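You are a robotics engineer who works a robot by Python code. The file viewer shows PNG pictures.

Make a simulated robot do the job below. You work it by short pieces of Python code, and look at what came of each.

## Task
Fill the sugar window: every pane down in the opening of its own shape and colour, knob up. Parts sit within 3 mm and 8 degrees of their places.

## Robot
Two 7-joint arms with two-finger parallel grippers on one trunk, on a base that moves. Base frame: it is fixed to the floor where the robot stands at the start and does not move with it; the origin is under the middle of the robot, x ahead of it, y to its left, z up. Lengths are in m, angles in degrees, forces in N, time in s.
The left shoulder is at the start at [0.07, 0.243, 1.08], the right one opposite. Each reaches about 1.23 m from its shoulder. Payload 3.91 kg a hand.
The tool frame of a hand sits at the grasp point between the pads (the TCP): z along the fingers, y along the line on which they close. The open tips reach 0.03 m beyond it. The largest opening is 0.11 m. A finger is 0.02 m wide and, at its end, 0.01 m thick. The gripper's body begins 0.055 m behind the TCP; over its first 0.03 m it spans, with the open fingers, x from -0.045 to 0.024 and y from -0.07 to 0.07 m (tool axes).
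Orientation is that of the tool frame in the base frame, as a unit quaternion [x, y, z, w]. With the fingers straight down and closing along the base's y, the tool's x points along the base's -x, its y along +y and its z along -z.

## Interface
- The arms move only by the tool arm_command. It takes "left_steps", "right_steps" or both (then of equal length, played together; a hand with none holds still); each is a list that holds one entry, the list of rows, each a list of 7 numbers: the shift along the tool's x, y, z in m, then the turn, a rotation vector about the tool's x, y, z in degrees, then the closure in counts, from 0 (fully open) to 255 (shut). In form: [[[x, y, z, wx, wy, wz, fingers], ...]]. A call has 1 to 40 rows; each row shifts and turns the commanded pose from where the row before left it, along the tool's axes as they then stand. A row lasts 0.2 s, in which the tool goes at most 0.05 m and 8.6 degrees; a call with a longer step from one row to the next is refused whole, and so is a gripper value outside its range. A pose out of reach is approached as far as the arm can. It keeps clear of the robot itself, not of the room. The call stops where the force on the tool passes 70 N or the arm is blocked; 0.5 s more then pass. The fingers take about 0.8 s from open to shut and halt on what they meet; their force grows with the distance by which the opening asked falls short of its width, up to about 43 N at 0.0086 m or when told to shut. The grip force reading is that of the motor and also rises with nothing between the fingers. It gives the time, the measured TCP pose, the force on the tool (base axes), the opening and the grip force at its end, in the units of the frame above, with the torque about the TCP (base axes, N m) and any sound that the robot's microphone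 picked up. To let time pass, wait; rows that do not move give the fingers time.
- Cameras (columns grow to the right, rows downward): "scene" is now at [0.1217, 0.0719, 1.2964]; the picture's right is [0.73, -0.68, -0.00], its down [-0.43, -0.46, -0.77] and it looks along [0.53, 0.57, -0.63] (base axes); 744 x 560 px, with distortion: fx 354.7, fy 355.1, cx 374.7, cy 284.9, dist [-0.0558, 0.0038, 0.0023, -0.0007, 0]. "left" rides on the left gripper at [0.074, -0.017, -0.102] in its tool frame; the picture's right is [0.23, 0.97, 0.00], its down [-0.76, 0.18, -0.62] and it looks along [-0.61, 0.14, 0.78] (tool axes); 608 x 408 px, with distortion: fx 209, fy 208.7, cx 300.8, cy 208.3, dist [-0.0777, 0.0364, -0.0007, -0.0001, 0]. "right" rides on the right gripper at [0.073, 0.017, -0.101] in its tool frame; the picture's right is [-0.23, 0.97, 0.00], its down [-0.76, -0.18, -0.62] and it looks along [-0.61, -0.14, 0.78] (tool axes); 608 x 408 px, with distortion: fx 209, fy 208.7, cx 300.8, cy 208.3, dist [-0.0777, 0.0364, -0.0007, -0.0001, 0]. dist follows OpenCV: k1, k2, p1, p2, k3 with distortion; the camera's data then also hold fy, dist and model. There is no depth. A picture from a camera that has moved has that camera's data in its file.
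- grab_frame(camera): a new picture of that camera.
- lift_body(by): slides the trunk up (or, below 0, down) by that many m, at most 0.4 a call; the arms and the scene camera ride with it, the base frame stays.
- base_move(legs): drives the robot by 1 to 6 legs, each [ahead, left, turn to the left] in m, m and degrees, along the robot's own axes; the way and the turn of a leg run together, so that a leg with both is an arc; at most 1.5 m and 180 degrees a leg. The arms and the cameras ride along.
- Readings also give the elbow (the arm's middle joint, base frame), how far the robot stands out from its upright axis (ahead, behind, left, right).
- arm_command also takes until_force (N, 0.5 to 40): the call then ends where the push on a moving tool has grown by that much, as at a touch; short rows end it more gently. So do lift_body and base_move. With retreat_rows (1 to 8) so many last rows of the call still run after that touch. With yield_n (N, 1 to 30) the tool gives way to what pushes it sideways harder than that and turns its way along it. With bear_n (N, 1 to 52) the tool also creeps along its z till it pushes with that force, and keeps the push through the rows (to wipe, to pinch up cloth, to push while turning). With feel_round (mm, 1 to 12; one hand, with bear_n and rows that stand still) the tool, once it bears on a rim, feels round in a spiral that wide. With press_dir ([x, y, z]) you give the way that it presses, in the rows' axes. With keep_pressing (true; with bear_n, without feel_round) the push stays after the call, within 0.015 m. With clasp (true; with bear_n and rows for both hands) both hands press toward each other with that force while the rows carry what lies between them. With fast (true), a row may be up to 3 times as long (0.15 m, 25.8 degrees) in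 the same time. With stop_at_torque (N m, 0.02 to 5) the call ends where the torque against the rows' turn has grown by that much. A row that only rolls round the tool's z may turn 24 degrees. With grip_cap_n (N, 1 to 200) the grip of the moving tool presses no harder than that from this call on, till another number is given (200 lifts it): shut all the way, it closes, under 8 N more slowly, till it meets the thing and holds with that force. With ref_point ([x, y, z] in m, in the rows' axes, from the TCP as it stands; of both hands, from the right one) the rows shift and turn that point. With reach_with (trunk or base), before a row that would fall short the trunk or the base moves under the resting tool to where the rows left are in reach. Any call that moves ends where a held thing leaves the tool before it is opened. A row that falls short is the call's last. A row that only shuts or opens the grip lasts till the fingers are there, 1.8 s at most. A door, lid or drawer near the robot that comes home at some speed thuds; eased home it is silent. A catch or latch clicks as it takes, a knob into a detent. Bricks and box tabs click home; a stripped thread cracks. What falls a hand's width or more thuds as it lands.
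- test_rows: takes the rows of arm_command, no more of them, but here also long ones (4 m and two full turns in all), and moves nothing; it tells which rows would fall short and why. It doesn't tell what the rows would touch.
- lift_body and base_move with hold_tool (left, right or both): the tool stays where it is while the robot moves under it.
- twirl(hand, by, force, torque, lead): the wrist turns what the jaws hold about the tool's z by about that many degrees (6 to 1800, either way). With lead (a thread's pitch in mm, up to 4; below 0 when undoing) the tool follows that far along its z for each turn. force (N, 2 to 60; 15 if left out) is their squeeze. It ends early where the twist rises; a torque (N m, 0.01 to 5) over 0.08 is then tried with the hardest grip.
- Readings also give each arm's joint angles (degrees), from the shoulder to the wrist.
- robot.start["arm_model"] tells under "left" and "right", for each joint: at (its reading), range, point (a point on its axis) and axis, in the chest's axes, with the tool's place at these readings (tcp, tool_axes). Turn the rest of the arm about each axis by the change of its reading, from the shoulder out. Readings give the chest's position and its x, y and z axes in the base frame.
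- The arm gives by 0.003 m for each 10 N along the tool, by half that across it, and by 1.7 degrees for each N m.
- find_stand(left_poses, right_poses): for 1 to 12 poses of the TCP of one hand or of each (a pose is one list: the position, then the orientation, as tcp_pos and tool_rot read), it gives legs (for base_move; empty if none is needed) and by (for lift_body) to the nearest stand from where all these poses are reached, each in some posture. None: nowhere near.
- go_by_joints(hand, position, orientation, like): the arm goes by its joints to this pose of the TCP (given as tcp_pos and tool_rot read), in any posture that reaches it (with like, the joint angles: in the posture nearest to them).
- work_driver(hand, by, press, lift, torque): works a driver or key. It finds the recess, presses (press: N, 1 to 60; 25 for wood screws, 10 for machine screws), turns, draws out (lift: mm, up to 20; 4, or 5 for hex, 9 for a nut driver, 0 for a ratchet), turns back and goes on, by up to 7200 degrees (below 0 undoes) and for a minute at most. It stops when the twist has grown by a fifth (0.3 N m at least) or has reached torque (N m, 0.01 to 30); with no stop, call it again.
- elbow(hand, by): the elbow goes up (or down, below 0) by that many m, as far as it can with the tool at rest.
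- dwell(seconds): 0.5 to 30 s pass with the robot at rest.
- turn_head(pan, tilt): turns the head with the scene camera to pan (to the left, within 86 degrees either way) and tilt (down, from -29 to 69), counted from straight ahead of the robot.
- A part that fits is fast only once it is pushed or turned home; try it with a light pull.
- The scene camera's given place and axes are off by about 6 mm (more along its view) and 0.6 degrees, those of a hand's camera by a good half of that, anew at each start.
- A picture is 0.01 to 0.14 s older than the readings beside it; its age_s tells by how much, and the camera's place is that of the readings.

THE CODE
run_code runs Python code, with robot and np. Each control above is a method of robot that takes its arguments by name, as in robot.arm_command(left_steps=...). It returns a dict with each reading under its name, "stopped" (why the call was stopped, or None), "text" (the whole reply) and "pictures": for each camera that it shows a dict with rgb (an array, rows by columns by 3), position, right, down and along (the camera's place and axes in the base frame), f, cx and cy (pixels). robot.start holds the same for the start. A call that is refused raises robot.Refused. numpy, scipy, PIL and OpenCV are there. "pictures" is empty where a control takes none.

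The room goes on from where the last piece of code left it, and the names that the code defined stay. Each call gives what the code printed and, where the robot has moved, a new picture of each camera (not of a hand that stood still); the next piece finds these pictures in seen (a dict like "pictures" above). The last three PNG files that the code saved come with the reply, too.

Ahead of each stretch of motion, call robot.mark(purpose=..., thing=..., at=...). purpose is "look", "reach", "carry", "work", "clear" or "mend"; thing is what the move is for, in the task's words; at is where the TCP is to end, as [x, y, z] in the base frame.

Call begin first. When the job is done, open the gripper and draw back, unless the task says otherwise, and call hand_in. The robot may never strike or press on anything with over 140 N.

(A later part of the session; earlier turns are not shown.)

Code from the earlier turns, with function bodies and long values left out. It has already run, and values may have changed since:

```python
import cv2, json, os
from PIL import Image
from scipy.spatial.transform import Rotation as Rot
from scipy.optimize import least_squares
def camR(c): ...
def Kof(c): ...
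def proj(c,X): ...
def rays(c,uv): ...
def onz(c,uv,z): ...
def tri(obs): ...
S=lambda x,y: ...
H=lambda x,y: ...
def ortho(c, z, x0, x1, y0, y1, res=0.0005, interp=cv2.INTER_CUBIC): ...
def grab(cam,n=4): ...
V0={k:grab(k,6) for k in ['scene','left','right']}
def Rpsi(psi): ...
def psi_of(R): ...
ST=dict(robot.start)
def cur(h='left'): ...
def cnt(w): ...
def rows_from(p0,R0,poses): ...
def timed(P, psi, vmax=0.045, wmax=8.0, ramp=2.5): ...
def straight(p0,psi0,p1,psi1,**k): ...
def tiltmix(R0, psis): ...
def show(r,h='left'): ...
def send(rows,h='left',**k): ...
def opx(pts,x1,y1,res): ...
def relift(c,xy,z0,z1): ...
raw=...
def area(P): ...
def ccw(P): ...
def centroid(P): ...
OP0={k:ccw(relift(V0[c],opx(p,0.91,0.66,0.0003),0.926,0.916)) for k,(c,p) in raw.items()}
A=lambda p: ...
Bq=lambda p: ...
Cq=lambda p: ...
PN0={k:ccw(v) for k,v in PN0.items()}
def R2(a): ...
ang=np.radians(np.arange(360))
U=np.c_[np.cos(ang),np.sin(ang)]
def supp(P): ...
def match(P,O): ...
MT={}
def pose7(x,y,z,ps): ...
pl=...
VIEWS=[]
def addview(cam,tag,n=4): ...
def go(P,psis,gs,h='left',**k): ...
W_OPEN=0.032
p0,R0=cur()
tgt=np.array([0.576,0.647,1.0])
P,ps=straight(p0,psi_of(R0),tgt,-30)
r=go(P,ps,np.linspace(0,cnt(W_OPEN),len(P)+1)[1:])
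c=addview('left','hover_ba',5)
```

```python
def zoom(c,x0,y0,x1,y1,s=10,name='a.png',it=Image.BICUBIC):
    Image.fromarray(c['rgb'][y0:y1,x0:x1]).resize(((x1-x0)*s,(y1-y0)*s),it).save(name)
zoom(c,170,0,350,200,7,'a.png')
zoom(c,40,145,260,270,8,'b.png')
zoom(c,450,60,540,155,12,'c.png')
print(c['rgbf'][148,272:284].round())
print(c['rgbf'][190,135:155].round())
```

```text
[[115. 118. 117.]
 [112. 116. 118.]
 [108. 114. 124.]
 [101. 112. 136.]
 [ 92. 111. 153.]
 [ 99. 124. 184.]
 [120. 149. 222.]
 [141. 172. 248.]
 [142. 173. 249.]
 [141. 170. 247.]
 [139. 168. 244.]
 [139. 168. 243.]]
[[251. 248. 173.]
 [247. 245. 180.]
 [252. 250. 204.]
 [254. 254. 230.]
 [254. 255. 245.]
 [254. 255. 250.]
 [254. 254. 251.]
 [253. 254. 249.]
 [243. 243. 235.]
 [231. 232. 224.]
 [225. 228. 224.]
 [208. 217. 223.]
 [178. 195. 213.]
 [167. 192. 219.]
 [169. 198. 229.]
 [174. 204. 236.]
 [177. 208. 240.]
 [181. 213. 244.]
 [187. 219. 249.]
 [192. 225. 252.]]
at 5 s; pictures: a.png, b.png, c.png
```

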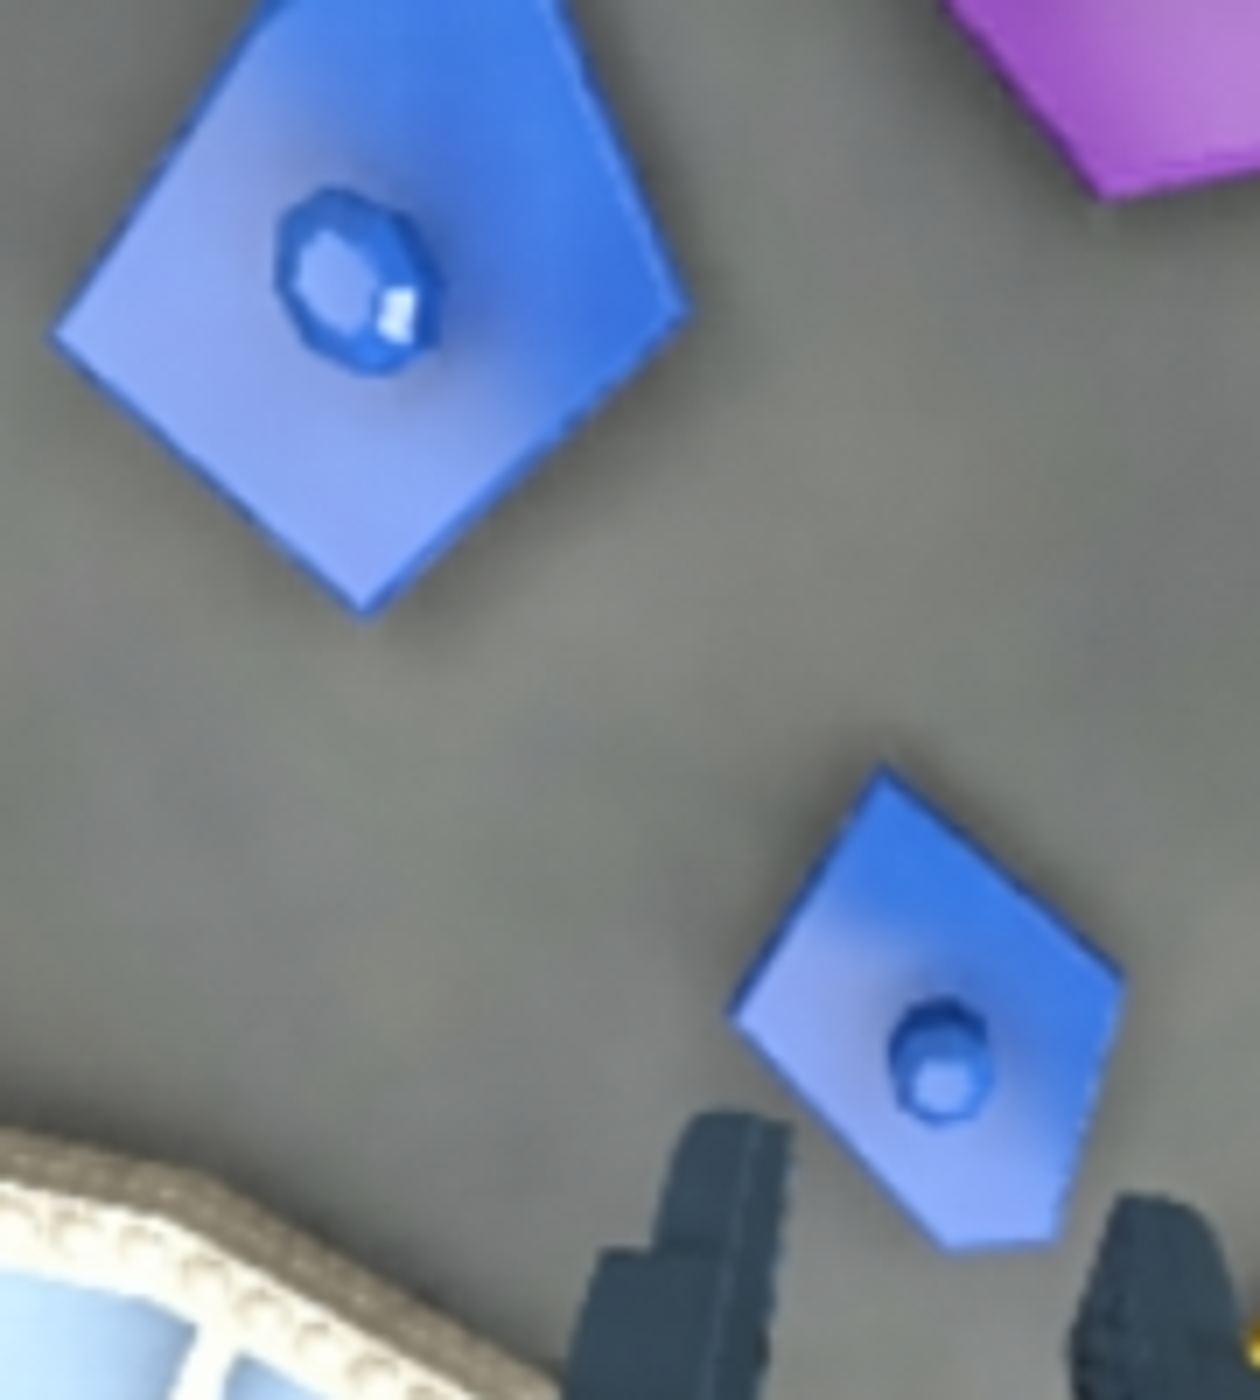

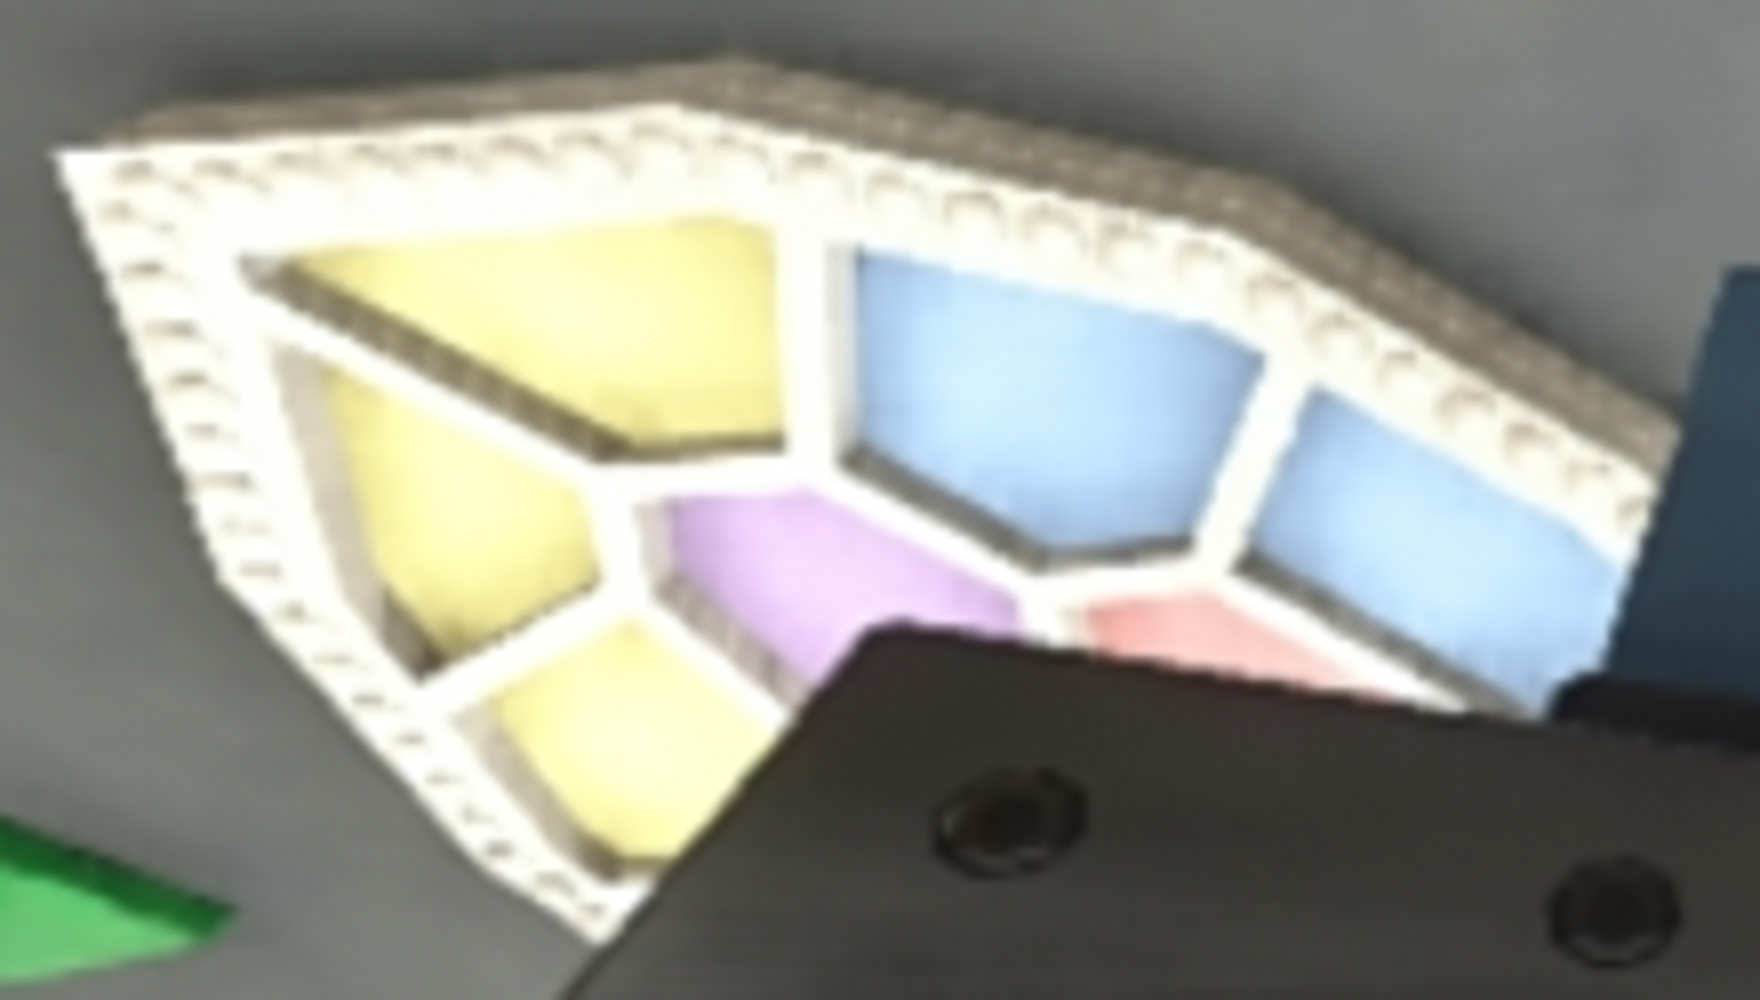

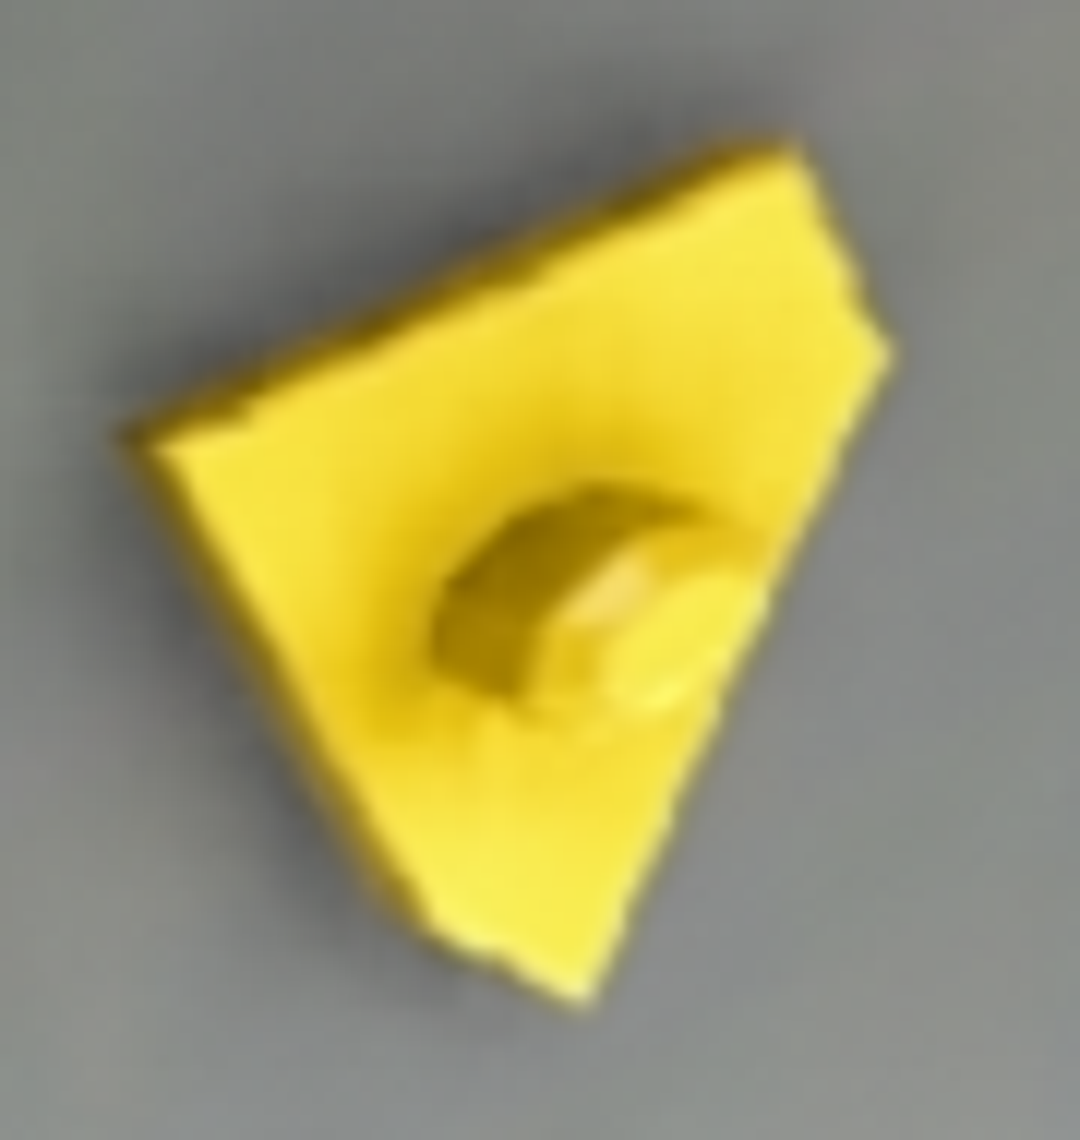

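```python
from scipy import ndimage as ndi
from scipy.sparse import lil_matrix
# static masks of the gripper body
def bodymask(cam):
    m=np.zeros((408,608),np.uint8)
    if cam=='left': pts=[(0,392),(92,288),(104,280),(86,258),(128,209),(160,214),(165,222),(232,229),(236,226),(268,232),(380,248),(466,265),(502,318),(608,396),(608,408),(0,408)]
    else: pts=[(76,408),(80,380),(138,296),(160,248),(186,246),(440,205),(468,203),(484,222),(486,258),(596,385),(596,408)]
    cv2.fillPoly(m,[np.array(pts,np.int32)],1); return m
def corr(c,d):
    # camera with a correction d (shift, turn) in its own axes
    R=camR(c); c2={k:v for k,v in c.items()}
    c2['position']=c['position']+R.T@d[:3]; R=Rot.from_rotvec(d[3:6]).as_matrix().T@R
    c2['right'],c2['down'],c2['along']=R; return c2
def occl(c):
    if c['cam']=='scene': return np.zeros(c['rgb'].shape[:2],bool)
    m=bodymask(c['cam']); w=c['opening']/2
    for s in (-1,1):
        for (z0,z1,t) in [(-0.06,0.008,0.021),(0.0,0.032,0.013)]:
            B=np.array([[x,s*y,z] for x in(-.0125,.0125) for y in(w-.002,w+t) for z in(z0,z1)])
            uv=proj(c,c['tcp']+B@c['Rt'].T); cv2.fillConvexPoly(m,cv2.convexHull(uv.astype(np.int32)),1)
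    return cv2.dilate(m,np.ones((7,7),np.uint8))>0
HUE=dict(r=0,y=52,g=125,b=215,p=280)
def blobs(c,kind):
    hsv=cv2.cvtColor(c['rgbf']/255.,cv2.COLOR_RGB2HSV); h,s,v=hsv[...,0],hsv[...,1],hsv[...,2]; oc=occl(c); out=[]
    oc2=ndi.binary_dilation(oc); oc2[[0,1,-1,-2],:]=True; oc2[:,[0,1,-1,-2]]=True
    for col,h0 in HUE.items():
        dh=np.abs((h-h0+180)%360-180)<22
        m=dh&((s>0.28)&(v>0.3) if kind=='pane' else (s>(0.13 if col=='y' else 0.07))&(v>0.68))&~oc
        m=ndi.binary_fill_holes(ndi.binary_opening(m)); lab,n=ndi.label(m)
        for i in range(1,n+1):
            mm=lab==i
            if mm.sum()<40 or (mm&oc2).any(): continue
            yy,xx=np.nonzero(mm); out.append((col,np.c_[xx,yy].astype(float)))
    return out
PO=[]
for vi,c in enumerate(VIEWS):
    for kind,D,z in(('pane',PN0,0.914),('open',OP0,0.915)):
        bl=blobs(c,kind)
        for col,px in bl:
            g=onz(c,px,z)[:,:2]; d=np.linalg.norm(np.c_[g,np.full(len(g),z)]-c['position'],axis=1)
            w=d**3*(rays(c,px)@c['along'])**3; m=(g*w[:,None]).sum(0)/w.sum()
            ar=w.sum()/c['f']**2/abs(c['position'][2]-z)
            best=min([(np.linalg.norm(centroid(P)-m),k) for k,P in D.items() if k[0].lower()==col])
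            if best[0]<0.028 and 0.5<ar/area(D[best[1]])<1.7:
                PO.append((vi,best[1],proj(c,np.r_[m,z])))
names=list(PN0)+list(OP0); CI=dict(scene=0,left=1,right=2)
def res0(x):
    dc=x[:18].reshape(3,6); xy=x[20:100].reshape(40,2); dv=x[100:].reshape(-1,6); r=[]
    cs=[corr(c,dc[CI[c['cam']]]+dv[i]) for i,c in enumerate(VIEWS)]
    for vi,k,uv in PO: r.append((proj(cs[vi],np.r_[xy[names.index(k)],x[18] if k in PN0 else x[19]])-uv)/0.5)
    sg=np.array([[.005]*3+[.008]*3,[.0025]*3+[.004]*3,[.0025]*3+[.004]*3])
    return np.r_[np.concatenate(r),(dc/sg).ravel(),(dv/np.array([.0007]*3+[.001]*3)).ravel()]
x0=np.r_[np.zeros(18),0.914,0.915,np.concatenate([centroid({**PN0,**OP0}[k]) for k in names]),np.zeros(6*len(VIEWS))]
s0=least_squares(res0,x0,loss='soft_l1',x_scale=1e-3,max_nfev=30)
x=s0.x; print(x[:18].reshape(3,6)*1e3,x[18:20]); print(x[100:].reshape(-1,6)*1e3)
rr=s0.fun[:2*len(PO)].reshape(-1,2)*.5
for vi,c in enumerate(VIEWS):
    I=[i for i,o in enumerate(PO) if o[0]==vi]; print(c['cam'],c['tag'],len(I),np.sqrt((rr[I]**2).mean()))
```

```text
[[ 0.495   7.7088 11.1074 -5.1571  7.3227  0.0585]
 [-0.9106 -0.3204  1.6993 -1.8021  0.7072  2.0427]
 [-0.6929  2.3931 -5.0475 -0.9098  1.255  -0.0689]] [0.9028 0.9107]
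[[-0.1141  0.2272 -0.0742 -0.1053  0.1389 -0.08  ]
 [ 0.0436  0.278   0.9194 -0.4264  0.1397 -0.0832]
 [ 0.4884  0.2397 -0.5868  0.1057  0.6826  0.3095]
 [ 0.1242 -0.1364  0.1678  0.037  -0.0533  0.081 ]
 [ 0.0223 -0.2694 -0.1952  0.1991 -0.0709  0.1311]
 [-0.594  -0.0921  0.2979 -0.1626 -0.5605 -0.3144]
 [-0.1354 -0.0319 -0.2785  0.0947 -0.0241  0.0667]]
scene start 25 0.4021239138135469
left start 16 0.2500587448315594
right start 8 0.3458571788675407
scene back 24 0.4806288934401092
left back 13 0.18293747843880673
right back 11 0.44276586357775344
left hover_ba 4 0.3195577699596962
at 5 s; pictures: none, as the robot has not moved
```

```python
DC={k:x[:18].reshape(3,6)[i].copy() for k,i in CI.items()}
for i,c in enumerate(VIEWS): c['dv']=x[100:].reshape(-1,6)[i].copy()
def cc(c): return corr(c,DC[c['cam']]+c.get('dv',np.zeros(6)))
Z=dict(pt=0.906,w=0.914)
v0={c['cam']:c for c in VIEWS[:3]}
OP={}
for k,(cn,p) in raw.items():
    uv=proj(v0[cn],np.c_[opx(p,0.91,0.66,0.0003),np.full(len(p),0.926)])
    OP[k]=ccw(onz(cc(v0[cn]),uv,Z['w'])[:,:2])
PC={k:x[20:100].reshape(40,2)[names.index(k)] for k in names}
def draw(c,z,x0,x1,y0,y1,res,polys,name,col=(255,0,255),lab=True):
    o=ortho(c,z,x0,x1,y0,y1,res).copy()
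    for k,P in polys.items():
        q=np.c_[(y1-P[:,1])/res,(x1-P[:,0])/res]
        cv2.polylines(o,[(q*16).round().astype(np.int32)],True,col,1,cv2.LINE_AA,4)
        for a in q: cv2.circle(o,tuple(a.round().astype(int).tolist()),2,(0,0,0),-1)
        if lab: cv2.putText(o,k,tuple(q.mean(0).astype(int).tolist()),0,0.6,(0,0,0),2)
    if name: Image.fromarray(o).save(name)
    return o
for i,n in ((1,'a'),(5,'b'),(0,'c')):
    draw(cc(VIEWS[i]),Z['w'],0.49,0.91,0.30,0.66,0.0003,OP,n+'.png')
```

```text
at 5 s; pictures: a.png, b.png, c.png
```

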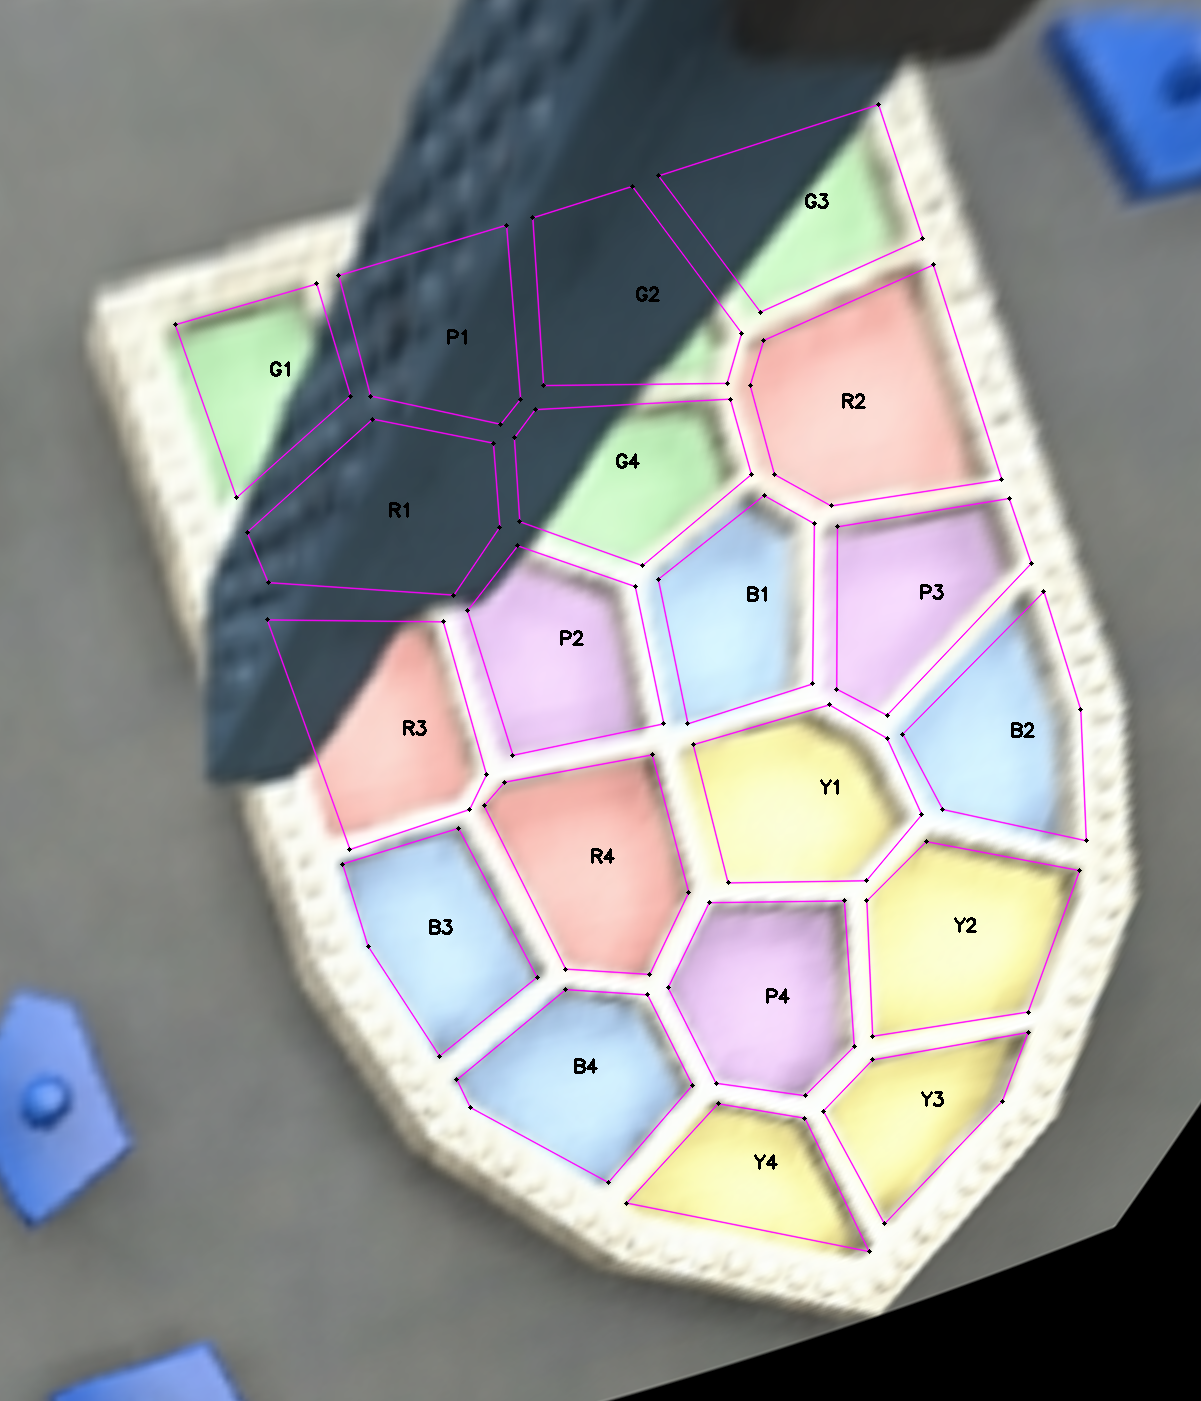

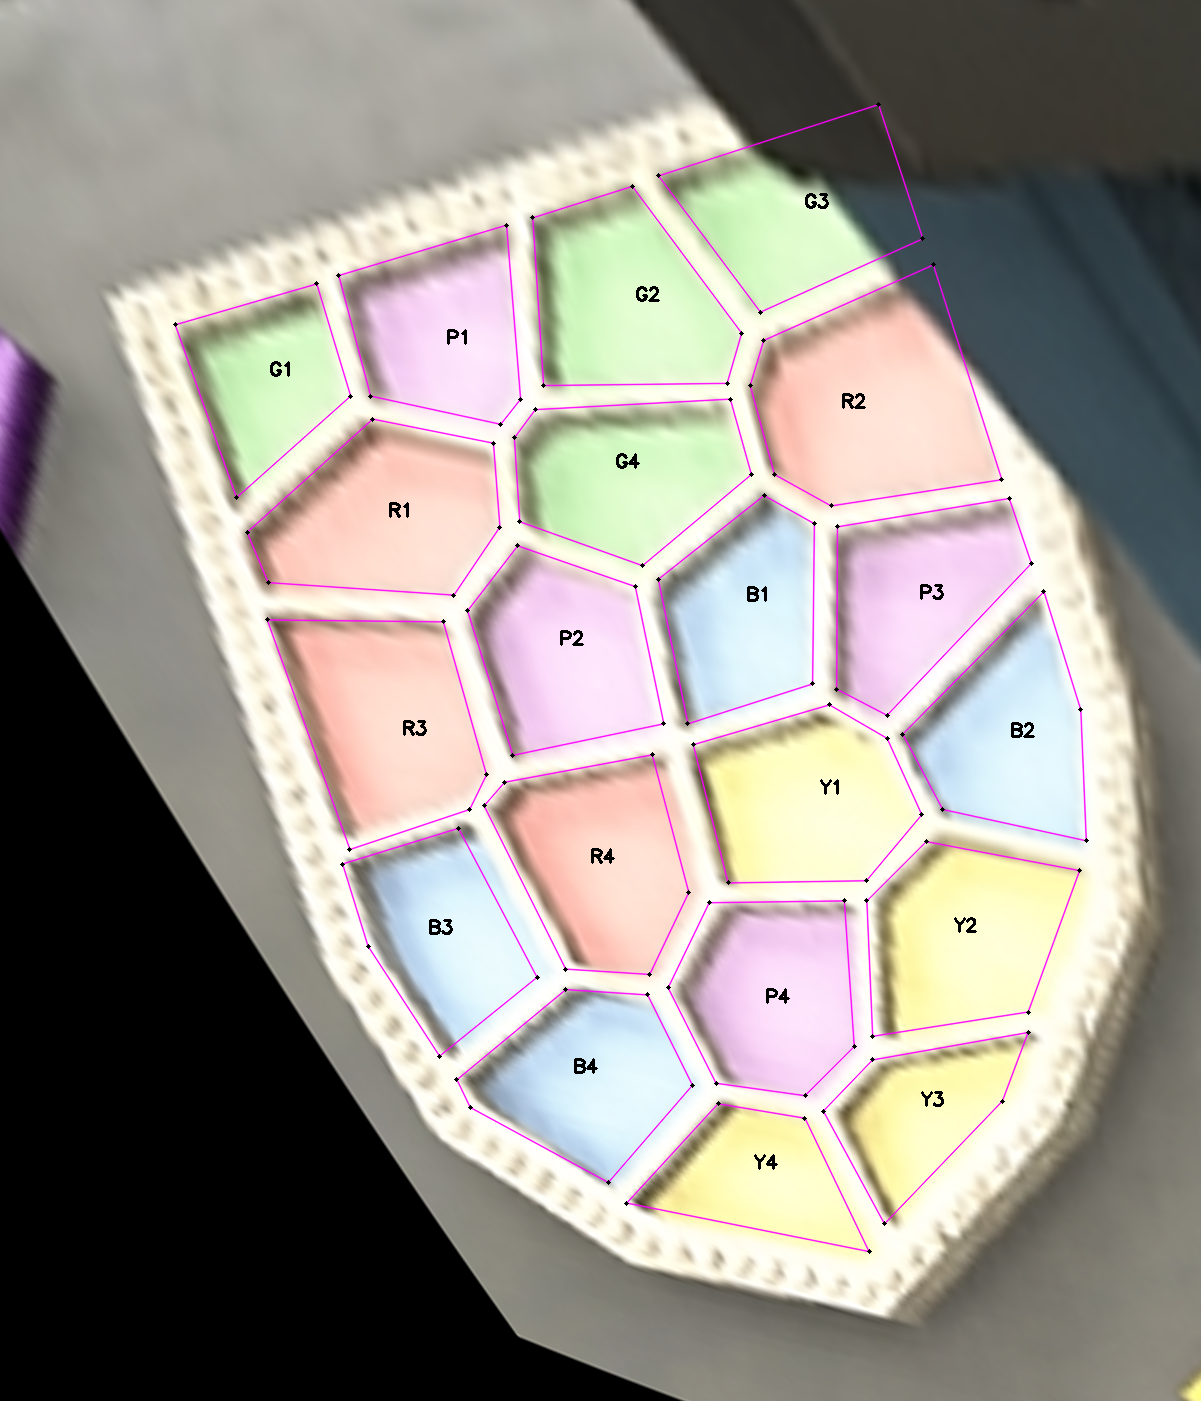

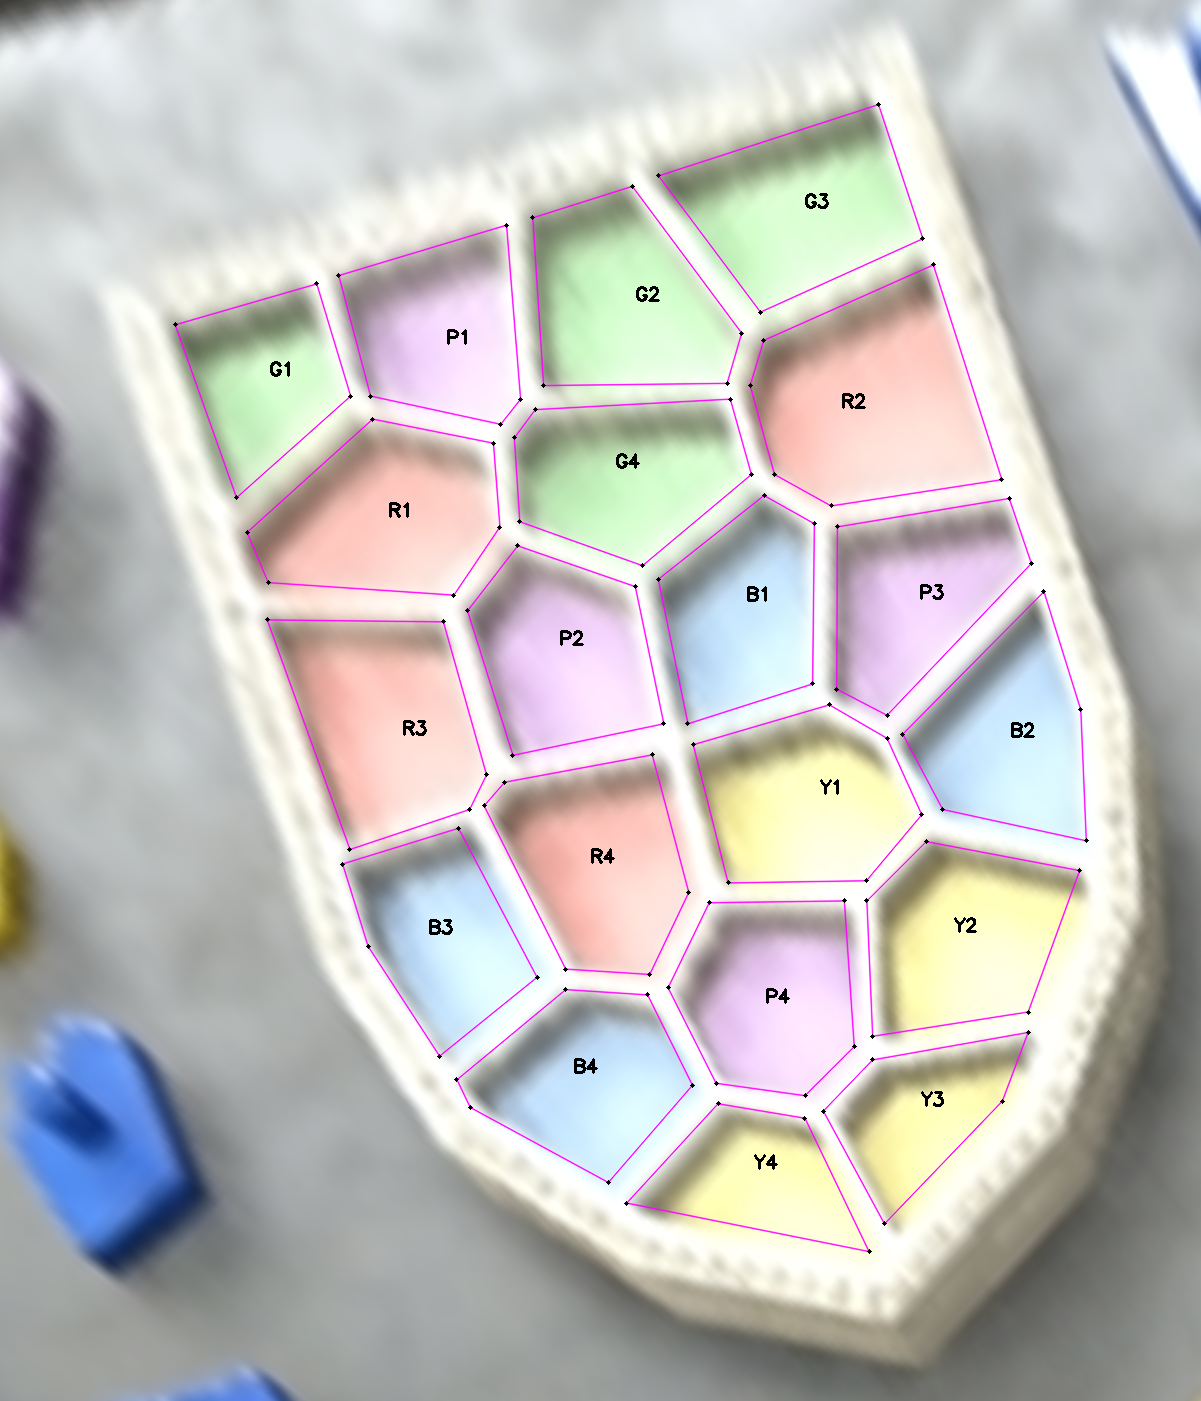

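```python
lib=r'''
def clip(poly,ids,n,d,i):
    # keep n.p<=d ; ids[j] labels the edge from vertex j to j+1
    out=[];oi=[];N=len(poly); s=poly@n-d
    for j in range(N):
        a,b=poly[j],poly[(j+1)%N]; sa,sb=s[j],s[(j+1)%N]
        if sa<=0:
            out.append(a);oi.append(ids[j])
            if sb>0: out.append(a+(b-a)*sa/(sa-sb));oi.append(i)
        elif sb<=0: out.append(a+(b-a)*sa/(sa-sb));oi.append(ids[j])
    return np.array(out),oi
def shape(k,inset=0.):
    # polygon of opening k (base frame), with the index of each edge in HP[k]
    poly=C0[k]+.2*np.array([[-1,-1],[1,-1],[1,1],[-1,1.]]); ids=[-1]*4
    for j,(li,sg) in enumerate(HP[k]):
        a,d=M['L'][li]; n=np.array([np.cos(a),np.sin(a)])
        poly,ids=clip(poly,ids,sg*n,sg*(n@LM[li]+d)-(0 if li<9 else M['g'][2]/2)-inset,j)
    return poly,ids
def place(k,pose,P): return (P-C0[k])@R2(pose[2]).T+pose[:2]
def feat(c):
    if 'V' not in c:
        f=c['rgbf']; c['V']=f.max(2); c['mn']=f.min(2); c['Y']=f@np.array([.299,.587,.114],np.float32); c['oc']=occl(c)
        if 'held' in c:
            m=c['oc'].astype(np.uint8); cv2.fillConvexPoly(m,cv2.convexHull(c['held'].astype(np.int32)),1)
            c['oc2']=cv2.dilate(m,np.ones((7,7),np.uint8))>0
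        else: c['oc2']=c['oc']
SS=np.arange(-8,8.01,.25)
def edge_obs(c,k2,A,B,kind,search,extra=None,chan=None):
    # A,B: 3D ends of an edge of a ccw polygon; gives image points on the edge
    feat(c); e=(B-A)/np.linalg.norm(B-A); nout=np.array([e[1],-e[0],0]); nout/=np.linalg.norm(nout)
    ua,ub=proj(k2,np.array([A,B])); Lp=np.linalg.norm(ub-ua); H_,W_=c['V'].shape
    if Lp<6 or Lp>500 or min(ua.min(),ub.min())<-300: return []
    mg=max(2.5/Lp,0.1); n=max(3,int(Lp*(1-2*mg))); t=np.linspace(mg,1-mg,n); X=A+np.outer(t,B-A)
    u=proj(k2,X); tg=proj(k2,X+e*1e-4)-u; tg/=np.linalg.norm(tg,axis=1,keepdims=True)+1e-12
    ni=np.c_[-tg[:,1],tg[:,0]]; dn=proj(k2,X+nout*1e-4)-u; sg=np.sign((dn*ni).sum(1)); ni*=sg[:,None]; sc=(dn*ni).sum(1)/1e-4
    wall=((proj(k2,X-[0,0,.006])-u)*ni).sum(1)
    ok=(u[:,0]>5)&(u[:,0]<W_-6)&(u[:,1]>5)&(u[:,1]<H_-6)
    oc=c['oc'] if kind=='held' else c['oc2']
    if extra is not None: oc=oc|extra
    ui=np.clip(u.round().astype(int),0,[W_-1,H_-1]); ok&=~oc[ui[:,1],ui[:,0]]
    I=np.nonzero(ok)[0]
    if len(I)<3: return []
    out=[]
    for J in np.array_split(I,max(1,min(3,len(I)//5))):
        if J[-1]-J[0]>len(J)+2: continue
        pts=u[J,None,:]+SS[None,:,None]*ni[J,None,:]
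        pr=lambda im: ndi.map_coordinates(im,[pts[...,1],pts[...,0]],order=1,mode='nearest').mean(0)
        w=wall[J].mean(); ty=0
        if kind=='open':
            far=w<-0.4; p=pr(c['Y'] if far else c['mn']); ty=2 if far else 1
        elif chan is not None: p=pr(chan)
        else: p=-pr(c['V'])
        g=np.gradient(ndi.gaussian_filter1d(p,1.5),.25); cand=[i for i in range(9,len(SS)-9) if abs(SS[i])<=search and g[i]>=g[i-1] and g[i]>g[i+1] and g[i]>6]
        if not cand: continue
        gm=max(g[i] for i in cand)
        i=max(i for i in cand if g[i]>.35*gm) if ty==2 else max(cand,key=lambda i:g[i])
        s=SS[i]
        for _ in range(3):
            lo,hi=np.interp([s-1.6,s+1.6],SS,p); m=(SS>=s-1.6)&(SS<=s+1.6)
            s=float(np.interp((lo+hi)/2,np.maximum.accumulate(p[m])+np.arange(m.sum())*1e-6,SS[m]))
        if hi-lo<22: continue
        if kind=='open':
            if np.interp(s+1.6,SS,pr(c['Y']))<205: continue
            if ty==2 and lo>190 and w>-3.5: continue
        elif chan is None:
            ch=pr(c['V'])-pr(c['mn'])
            if np.interp(s-2.5,SS,ch)<55: continue
        j=len(J)//2; j0=J[j]
        out.append((u[j0]+s*ni[j0],sc[j0],ty,min(1,np.sqrt(len(J)/8))*min(1,(hi-lo)/55),s))
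    return out
def knobmask(c,k2,xy,z):
    m=np.zeros(c['V'].shape,np.uint8); a=np.arange(8)*np.pi/4
    K=np.array([[xy[0]+.008*np.cos(t),xy[1]+.008*np.sin(t),z+h] for t in a for h in(0,.017)]); uv=proj(k2,K)
    if uv.min()>-500 and uv.max()<1500: cv2.fillConvexPoly(m,cv2.convexHull(uv.astype(np.int32)),1)
    return cv2.dilate(m,np.ones((5,5),np.uint8))>0
def measure(vi,search=2.):
    c=VIEWS[vi]; k2=cc(c); feat(c); O=[]; gone=c.get('gone',())
    filled=[MT[p][0] for p in c.get('placed',())]; km=np.zeros(c['V'].shape,bool)
    for k in filled: km|=knobmask(c,k2,centroid(shape(k)[0]),M['g'][1])
    for k in HP:
        if k in filled: continue
        P,ids=shape(k); P3=np.c_[P,np.full(len(P),M['g'][1])]
        for j in range(len(P)):
            for o in edge_obs(c,k2,P3[j],P3[(j+1)%len(P)],'open',search,km): O.append((k,-1,ids[j],*o))
    for pi,p in enumerate(PNAMES):
        if p in gone: continue
        k=MT[p][0]; P,ids=shape(k,M['g'][3]); P=place(k,M['P'][pi],P); P3=np.c_[P,np.full(len(P),M['g'][0])]
        km=knobmask(c,k2,centroid(P),M['g'][0])
        for j in range(len(P)):
            for o in edge_obs(c,k2,P3[j],P3[(j+1)%len(P)],'pane',search,km): O.append((k,pi,ids[j],*o))
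    c['obs']=O; return len(O)
def pack(vis):
    T=[(vi,)+o for vi in vis for o in VIEWS[vi]['obs']]
    D=dict(vi=np.array([t[0] for t in T]),k=[t[1] for t in T],pi=np.array([t[2] for t in T]),li=np.array([HP[t[1]][t[3]][0] for t in T]),sg=np.array([HP[t[1]][t[3]][1] for t in T]),
       uv=np.array([t[4] for t in T]),sc=np.array([t[5] for t in T]),ty=np.array([t[6] for t in T]),w=np.array([t[7] for t in T]),c0=np.array([C0[t[1]] for t in T]))
    D['ci']=np.array([CI[VIEWS[v]['cam']] for v in D['vi']]); D['ray']=np.zeros((len(T),3))
    for vi in vis:
        I=D['vi']==vi; c=VIEWS[vi]
        if I.any(): r=rays(c,D['uv'][I])@camR(c).T; D['ray'][I]=r/r[:,2:]
    D['R']=np.array([camR(c) for c in VIEWS]); D['p']=np.array([c['position'] for c in VIEWS]); return D
def resid(D,L,P,g,dv,K):
    vi=D['vi']; ray=D['ray'].copy(); r2=(ray[:,:2]**2).sum(1,keepdims=True); Kc=K[D['ci']]
    ray[:,:2]*=1+Kc[:,:1]+Kc[:,1:2]*r2
    Rw=np.einsum('vji,vjk->vik',D['R'],Rot.from_rotvec(dv[:,3:]).as_matrix()); pw=D['p']+np.einsum('vji,vj->vi',D['R'],dv[:,:3])
    d=np.einsum('nij,nj->ni',Rw[vi],ray); isp=D['pi']>=0; z=np.where(isp,g[0],g[1])
    X=pw[vi,:2]+d[:,:2]*((z-pw[vi,2])/d[:,2])[:,None]
    Q=P[D['pi']]; a=np.radians(Q[:,2]); e=X-Q[:,:2]
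    Xp=np.c_[np.cos(a)*e[:,0]+np.sin(a)*e[:,1],-np.sin(a)*e[:,0]+np.cos(a)*e[:,1]]+D['c0']
    X=np.where(isp[:,None],Xp,X); l=L[D['li']]; e=X-LM[D['li']]
    dist=D['sg']*(np.cos(l[:,0])*e[:,0]+np.sin(l[:,0])*e[:,1]-l[:,1])+np.where(D['li']<9,0,g[2]/2)+np.where(isp,g[3],0)
    return dist*D['sc']-g[4+D['ci']*3+D['ty']]
def solve(vis=None,iters=5,verbose=True):
    import scipy.sparse as sp
    vis=[i for i,c in enumerate(VIEWS) if c.get('obs')] if vis is None else vis
    D=pack(vis); N=len(D['vi']); nV=len(VIEWS); nL=len(M['L']); ar=np.arange(N)
    oL=0;oP=2*nL;og=oP+60;oc=og+13;oK=oc+18;ov=oK+6;n=ov+6*nV
    vc=np.array([CI[c['cam']] for c in VIEWS])
    x=np.r_[M['L'].ravel(),M['P'].ravel(),M['g'],np.concatenate([DC[k] for k in CI]),M['K'].ravel(),np.concatenate([c.get('dv',np.zeros(6)) for c in VIEWS])]
    mu=x.copy(); mu[og+4:]=0
    sig=np.r_[np.tile([.1,.005],nL),np.tile([.01,.01,10],20),[.01,.01,.003,.003],[.3]*9,[.005]*3+[.008]*3,([.0025]*3+[.004]*3)*2,[KS]*6,np.concatenate([c.get('sv',SV) for c in VIEWS])]
    sig0=np.array([.45,.22,.35])[D['ci']]/D['w']
    def un(x): return x[:oP].reshape(-1,2),x[oP:og].reshape(-1,3),x[og:oc],x[oc:oK].reshape(3,6)[vc]+x[ov:].reshape(-1,6),x[oK:ov].reshape(3,2)
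    for it in range(iters):
        a=un(x); r=resid(D,*a); rows=[];cols=[];vals=[]
        def dd(j,idx,h):
            b=[v.copy() for v in a]; b[j][idx]+=h; return (resid(D,*b)-r)/h
        def put(cn,v): rows.append(ar);cols.append(cn+0*ar);vals.append(v)
        for j in range(2): put(oL+2*D['li']+j,dd(0,np.s_[:,j],1e-6))
        for j in range(3): put(oP+3*np.maximum(D['pi'],0)+j,dd(1,np.s_[:,j],1e-6))
        for j in range(13): put(og+j,dd(2,j,1e-6))
        for j in range(6): v=dd(3,np.s_[:,j],1e-6); put(oc+6*D['ci']+j,v); put(ov+6*D['vi']+j,v)
        for j in range(2): put(oK+2*D['ci']+j,dd(4,np.s_[:,j],1e-6))
        J=sp.csr_matrix((np.concatenate(vals),(np.concatenate(rows),np.concatenate(cols))),shape=(N,n))
        W=1/sig0**2/(1+(r/sig0/1.5)**2)
        Hs=(J.T@sp.diags(W)@J).toarray()+np.diag(1/sig**2); b=J.T@(W*r)+(x-mu)/sig**2
        s=1/np.sqrt(np.diag(Hs)); x=x-s*np.linalg.solve(Hs*s*s[:,None],b*s)
    cov=np.linalg.inv(Hs*s*s[:,None])*s*s[:,None]; sd=np.sqrt(np.diag(cov))
    M['L'],M['P'],M['g'],_,M['K']=[v.copy() for v in un(x)]
    for k,i in CI.items(): DC[k]=x[oc+6*i:oc+6*i+6].copy()
    for i,c in enumerate(VIEWS): c['dv']=x[ov+6*i:ov+6*i+6].copy()
    r=resid(D,*un(x)); M['D']=D; M['r']=r; M['sdL']=sd[:oP].reshape(-1,2); M['sdP']=sd[oP:og].reshape(-1,3)
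    if verbose:
        print('zp,zw,lead,clear',M['g'][:4]*1e3,'+-',sd[og:og+4]*1e3,'bias',M['g'][4:].round(2))
        print('left mount',(DC['left']*1e3).round(2),'+-',(sd[oc+6:oc+12]*1e3).round(2),'K',M['K'][1]*1e3)
        for vi in vis[-verbose if verbose>1 else 0:]:
            I=D['vi']==vi; print(' ',vi,VIEWS[vi]['cam'],VIEWS[vi]['tag'],I.sum(),'mad %.2f'%(1.48*np.median(abs(r[I]))),'dv',(VIEWS[vi]['dv']*1e3).round(2))
'''
open('lib.py','w').write(lib); exec(lib)
KS=1e-6; SV=np.array([.0005]*3+[.0008]*3)
# lines: 9 of the rim, then the leads
q=opx([(175,324),(878,104),(1080,710),(1088,885),(1003,1103),(878,1253),(640,1207),(468,1105),(368,946)],0.91,0.66,0.0003); q=ccw(q)
LM=[];LL=[];HP={k:[] for k in OP}; C0={k:centroid(P) for k,P in OP.items()}
def ed(P,j):
    a,b=P[j],P[(j+1)%len(P)]; e=(b-a)/np.linalg.norm(b-a); return a,b,np.array([e[1],-e[0]])
for j in range(9):
    a,b,n=ed(q,j); LM.append((a+b)/2); LL.append([np.arctan2(n[1],n[0]),0])
    for k,P in OP.items():
        t=(P-a)@(b-a)/np.linalg.norm(b-a); m=(abs((P-a)@n)<.005)&(t>-.004)&(t<np.linalg.norm(b-a)+.004)
        if m.any(): HP[k].append((j,1))
ks=list(OP)
for i,k in enumerate(ks):
    for j in range(len(OP[k])):
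        a,b,n=ed(OP[k],j)
        for k2 in ks[i+1:]:
            for j2 in range(len(OP[k2])):
                a2,b2,n2=ed(OP[k2],j2)
                if n@n2<-.93 and np.linalg.norm((a+b-a2-b2)/2)<.014:
                    nn=n-n2; LM.append((a+b+a2+b2)/4); LL.append([np.arctan2(nn[1],nn[0]),0]); HP[k].append((len(LM)-1,1)); HP[k2].append((len(LM)-1,-1))
LM=np.array(LM); PNAMES=list(PN0)
M=dict(L=np.array(LL),P=np.array([[*PC[p],-MT[p][1]] for p in PNAMES],float),g=np.r_[0.906,0.914,0.0062,0.0012,np.zeros(9)],K=np.zeros((3,2)))
print(len(LM),{k:(len(OP[k]),len(shape(k)[0])) for k in OP})
def panes(): return {p:place(MT[p][0],M['P'][i],shape(MT[p][0],M['g'][3])[0]) for i,p in enumerate(PNAMES)}
for srch in (3,2.5,1.5):
    print([measure(i,srch) for i in range(len(VIEWS))]); solve()
draw(cc(VIEWS[1]),M['g'][1],0.49,0.91,0.30,0.66,0.0003,{k:shape(k)[0] for k in HP},'a.png')
draw(cc(VIEWS[4]),M['g'][0],0.3,0.85,0.15,0.9,0.0004,panes(),'b.png')
draw(cc(VIEWS[0]),M['g'][0],0.2,0.95,0.05,0.9,0.0005,panes(),'c.png');
```

```text
51 {'G1': (4, 4), 'P1': (5, 5), 'G2': (5, 5), 'G3': (4, 4), 'R1': (6, 6), 'G4': (6, 6), 'R2': (6, 6), 'R3': (5, 5), 'P2': (5, 5), 'B1': (5, 5), 'P3': (5, 5), 'B2': (5, 5), 'Y1': (6, 6), 'R4': (6, 6), 'B3': (5, 5), 'B4': (6, 6), 'P4': (6, 6), 'Y2': (5, 6), 'Y3': (5, 5), 'Y4': (4, 5)}
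[261, 237, 216, 226, 176, 226, 103]
zp,zw,lead,clear [905.5881 913.288    6.2289   1.2123] +- [1.8038 1.7934 0.1907 0.118 ] bias [ 0.2  -0.3  -0.36 -0.03 -0.17 -0.   -0.04 -0.07 -0.19]
left mount [-2.59  0.36  2.47  0.48 -0.42  4.31] +- [0.88 1.27 1.42 1.15 1.38 1.52] K [-0. -0.]
  0 scene start 261 mad 0.18 dv [-0.03  0.13  0.12 -0.2   0.04 -0.04]
  1 left start 237 mad 0.14 dv [-0.2   0.25  1.03 -0.24 -0.54  0.34]
  2 right start 216 mad 0.15 dv [ 0.5  -0.08 -0.69  0.72  0.73  0.26]
  3 scene back 226 mad 0.23 dv [ 0.04 -0.08 -0.01  0.11  0.03  0.06]
  4 left back 176 mad 0.15 dv [ 0.19 -0.27 -0.32  0.15 -0.35 -0.33]
  5 right back 226 mad 0.16 dv [-0.59  0.15  0.51 -0.76 -0.58 -0.29]
  6 left hover_ba 103 mad 0.12 dv [-0.1   0.04 -0.6   0.12  0.87  0.15]
[256, 234, 221, 221, 179, 230, 101]
zp,zw,lead,clear [905.5323 913.2285   6.2316   1.1823] +- [1.802  1.7914 0.1822 0.11  ] bias [ 0.18 -0.28 -0.37 -0.05 -0.19  0.03 -0.07 -0.09 -0.17]
left mount [-2.78  0.36  2.33  0.5  -0.16  4.45] +- [0.88 1.27 1.42 1.15 1.37 1.52] K [-0. -0.]
  0 scene start 256 mad 0.20 dv [-0.07  0.13  0.13 -0.2   0.03 -0.03]
  1 left start 234 mad 0.13 dv [-0.2   0.25  1.03 -0.31 -0.56  0.4 ]
  2 right start 221 mad 0.14 dv [ 0.47 -0.09 -0.71  0.74  0.73  0.26]
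  3 scene back 221 mad 0.22 dv [ 0.09 -0.07 -0.03  0.11  0.03  0.06]
  4 left back 179 mad 0.15 dv [ 0.18 -0.26 -0.42  0.22 -0.26 -0.38]
  5 right back 230 mad 0.17 dv [-0.56  0.17  0.55 -0.77 -0.57 -0.3 ]
  6 left hover_ba 101 mad 0.12 dv [-0.08  0.02 -0.52  0.11  0.81  0.16]
[259, 230, 221, 220, 179, 229, 101]
zp,zw,lead,clear [905.582  913.2881   6.2197   1.207 ] +- [1.8019 1.7917 0.1825 0.1092] bias [ 0.19 -0.29 -0.36 -0.03 -0.19  0.02 -0.06 -0.1  -0.16]
left mount [-2.84  0.35  2.33  0.65 -0.25  4.37] +- [0.87 1.27 1.42 1.14 1.37 1.52] K [-0. -0.]
  0 scene start 259 mad 0.19 dv [-0.07  0.12  0.14 -0.2   0.02 -0.02]
  1 left start 230 mad 0.12 dv [-0.21  0.24  1.04 -0.25 -0.49  0.38]
  2 right start 221 mad 0.14 dv [ 0.49 -0.1  -0.72  0.71  0.74  0.25]
  3 scene back 220 mad 0.22 dv [ 0.09 -0.07 -0.03  0.11  0.04  0.04]
  4 left back 179 mad 0.15 dv [ 0.21 -0.28 -0.41  0.17 -0.32 -0.36]
  5 right back 229 mad 0.17 dv [-0.58  0.17  0.55 -0.76 -0.57 -0.28]
  6 left hover_ba 101 mad 0.14 dv [-0.11  0.05 -0.54  0.1   0.8   0.15]
at 5 s; pictures: a.png, b.png, c.png
```

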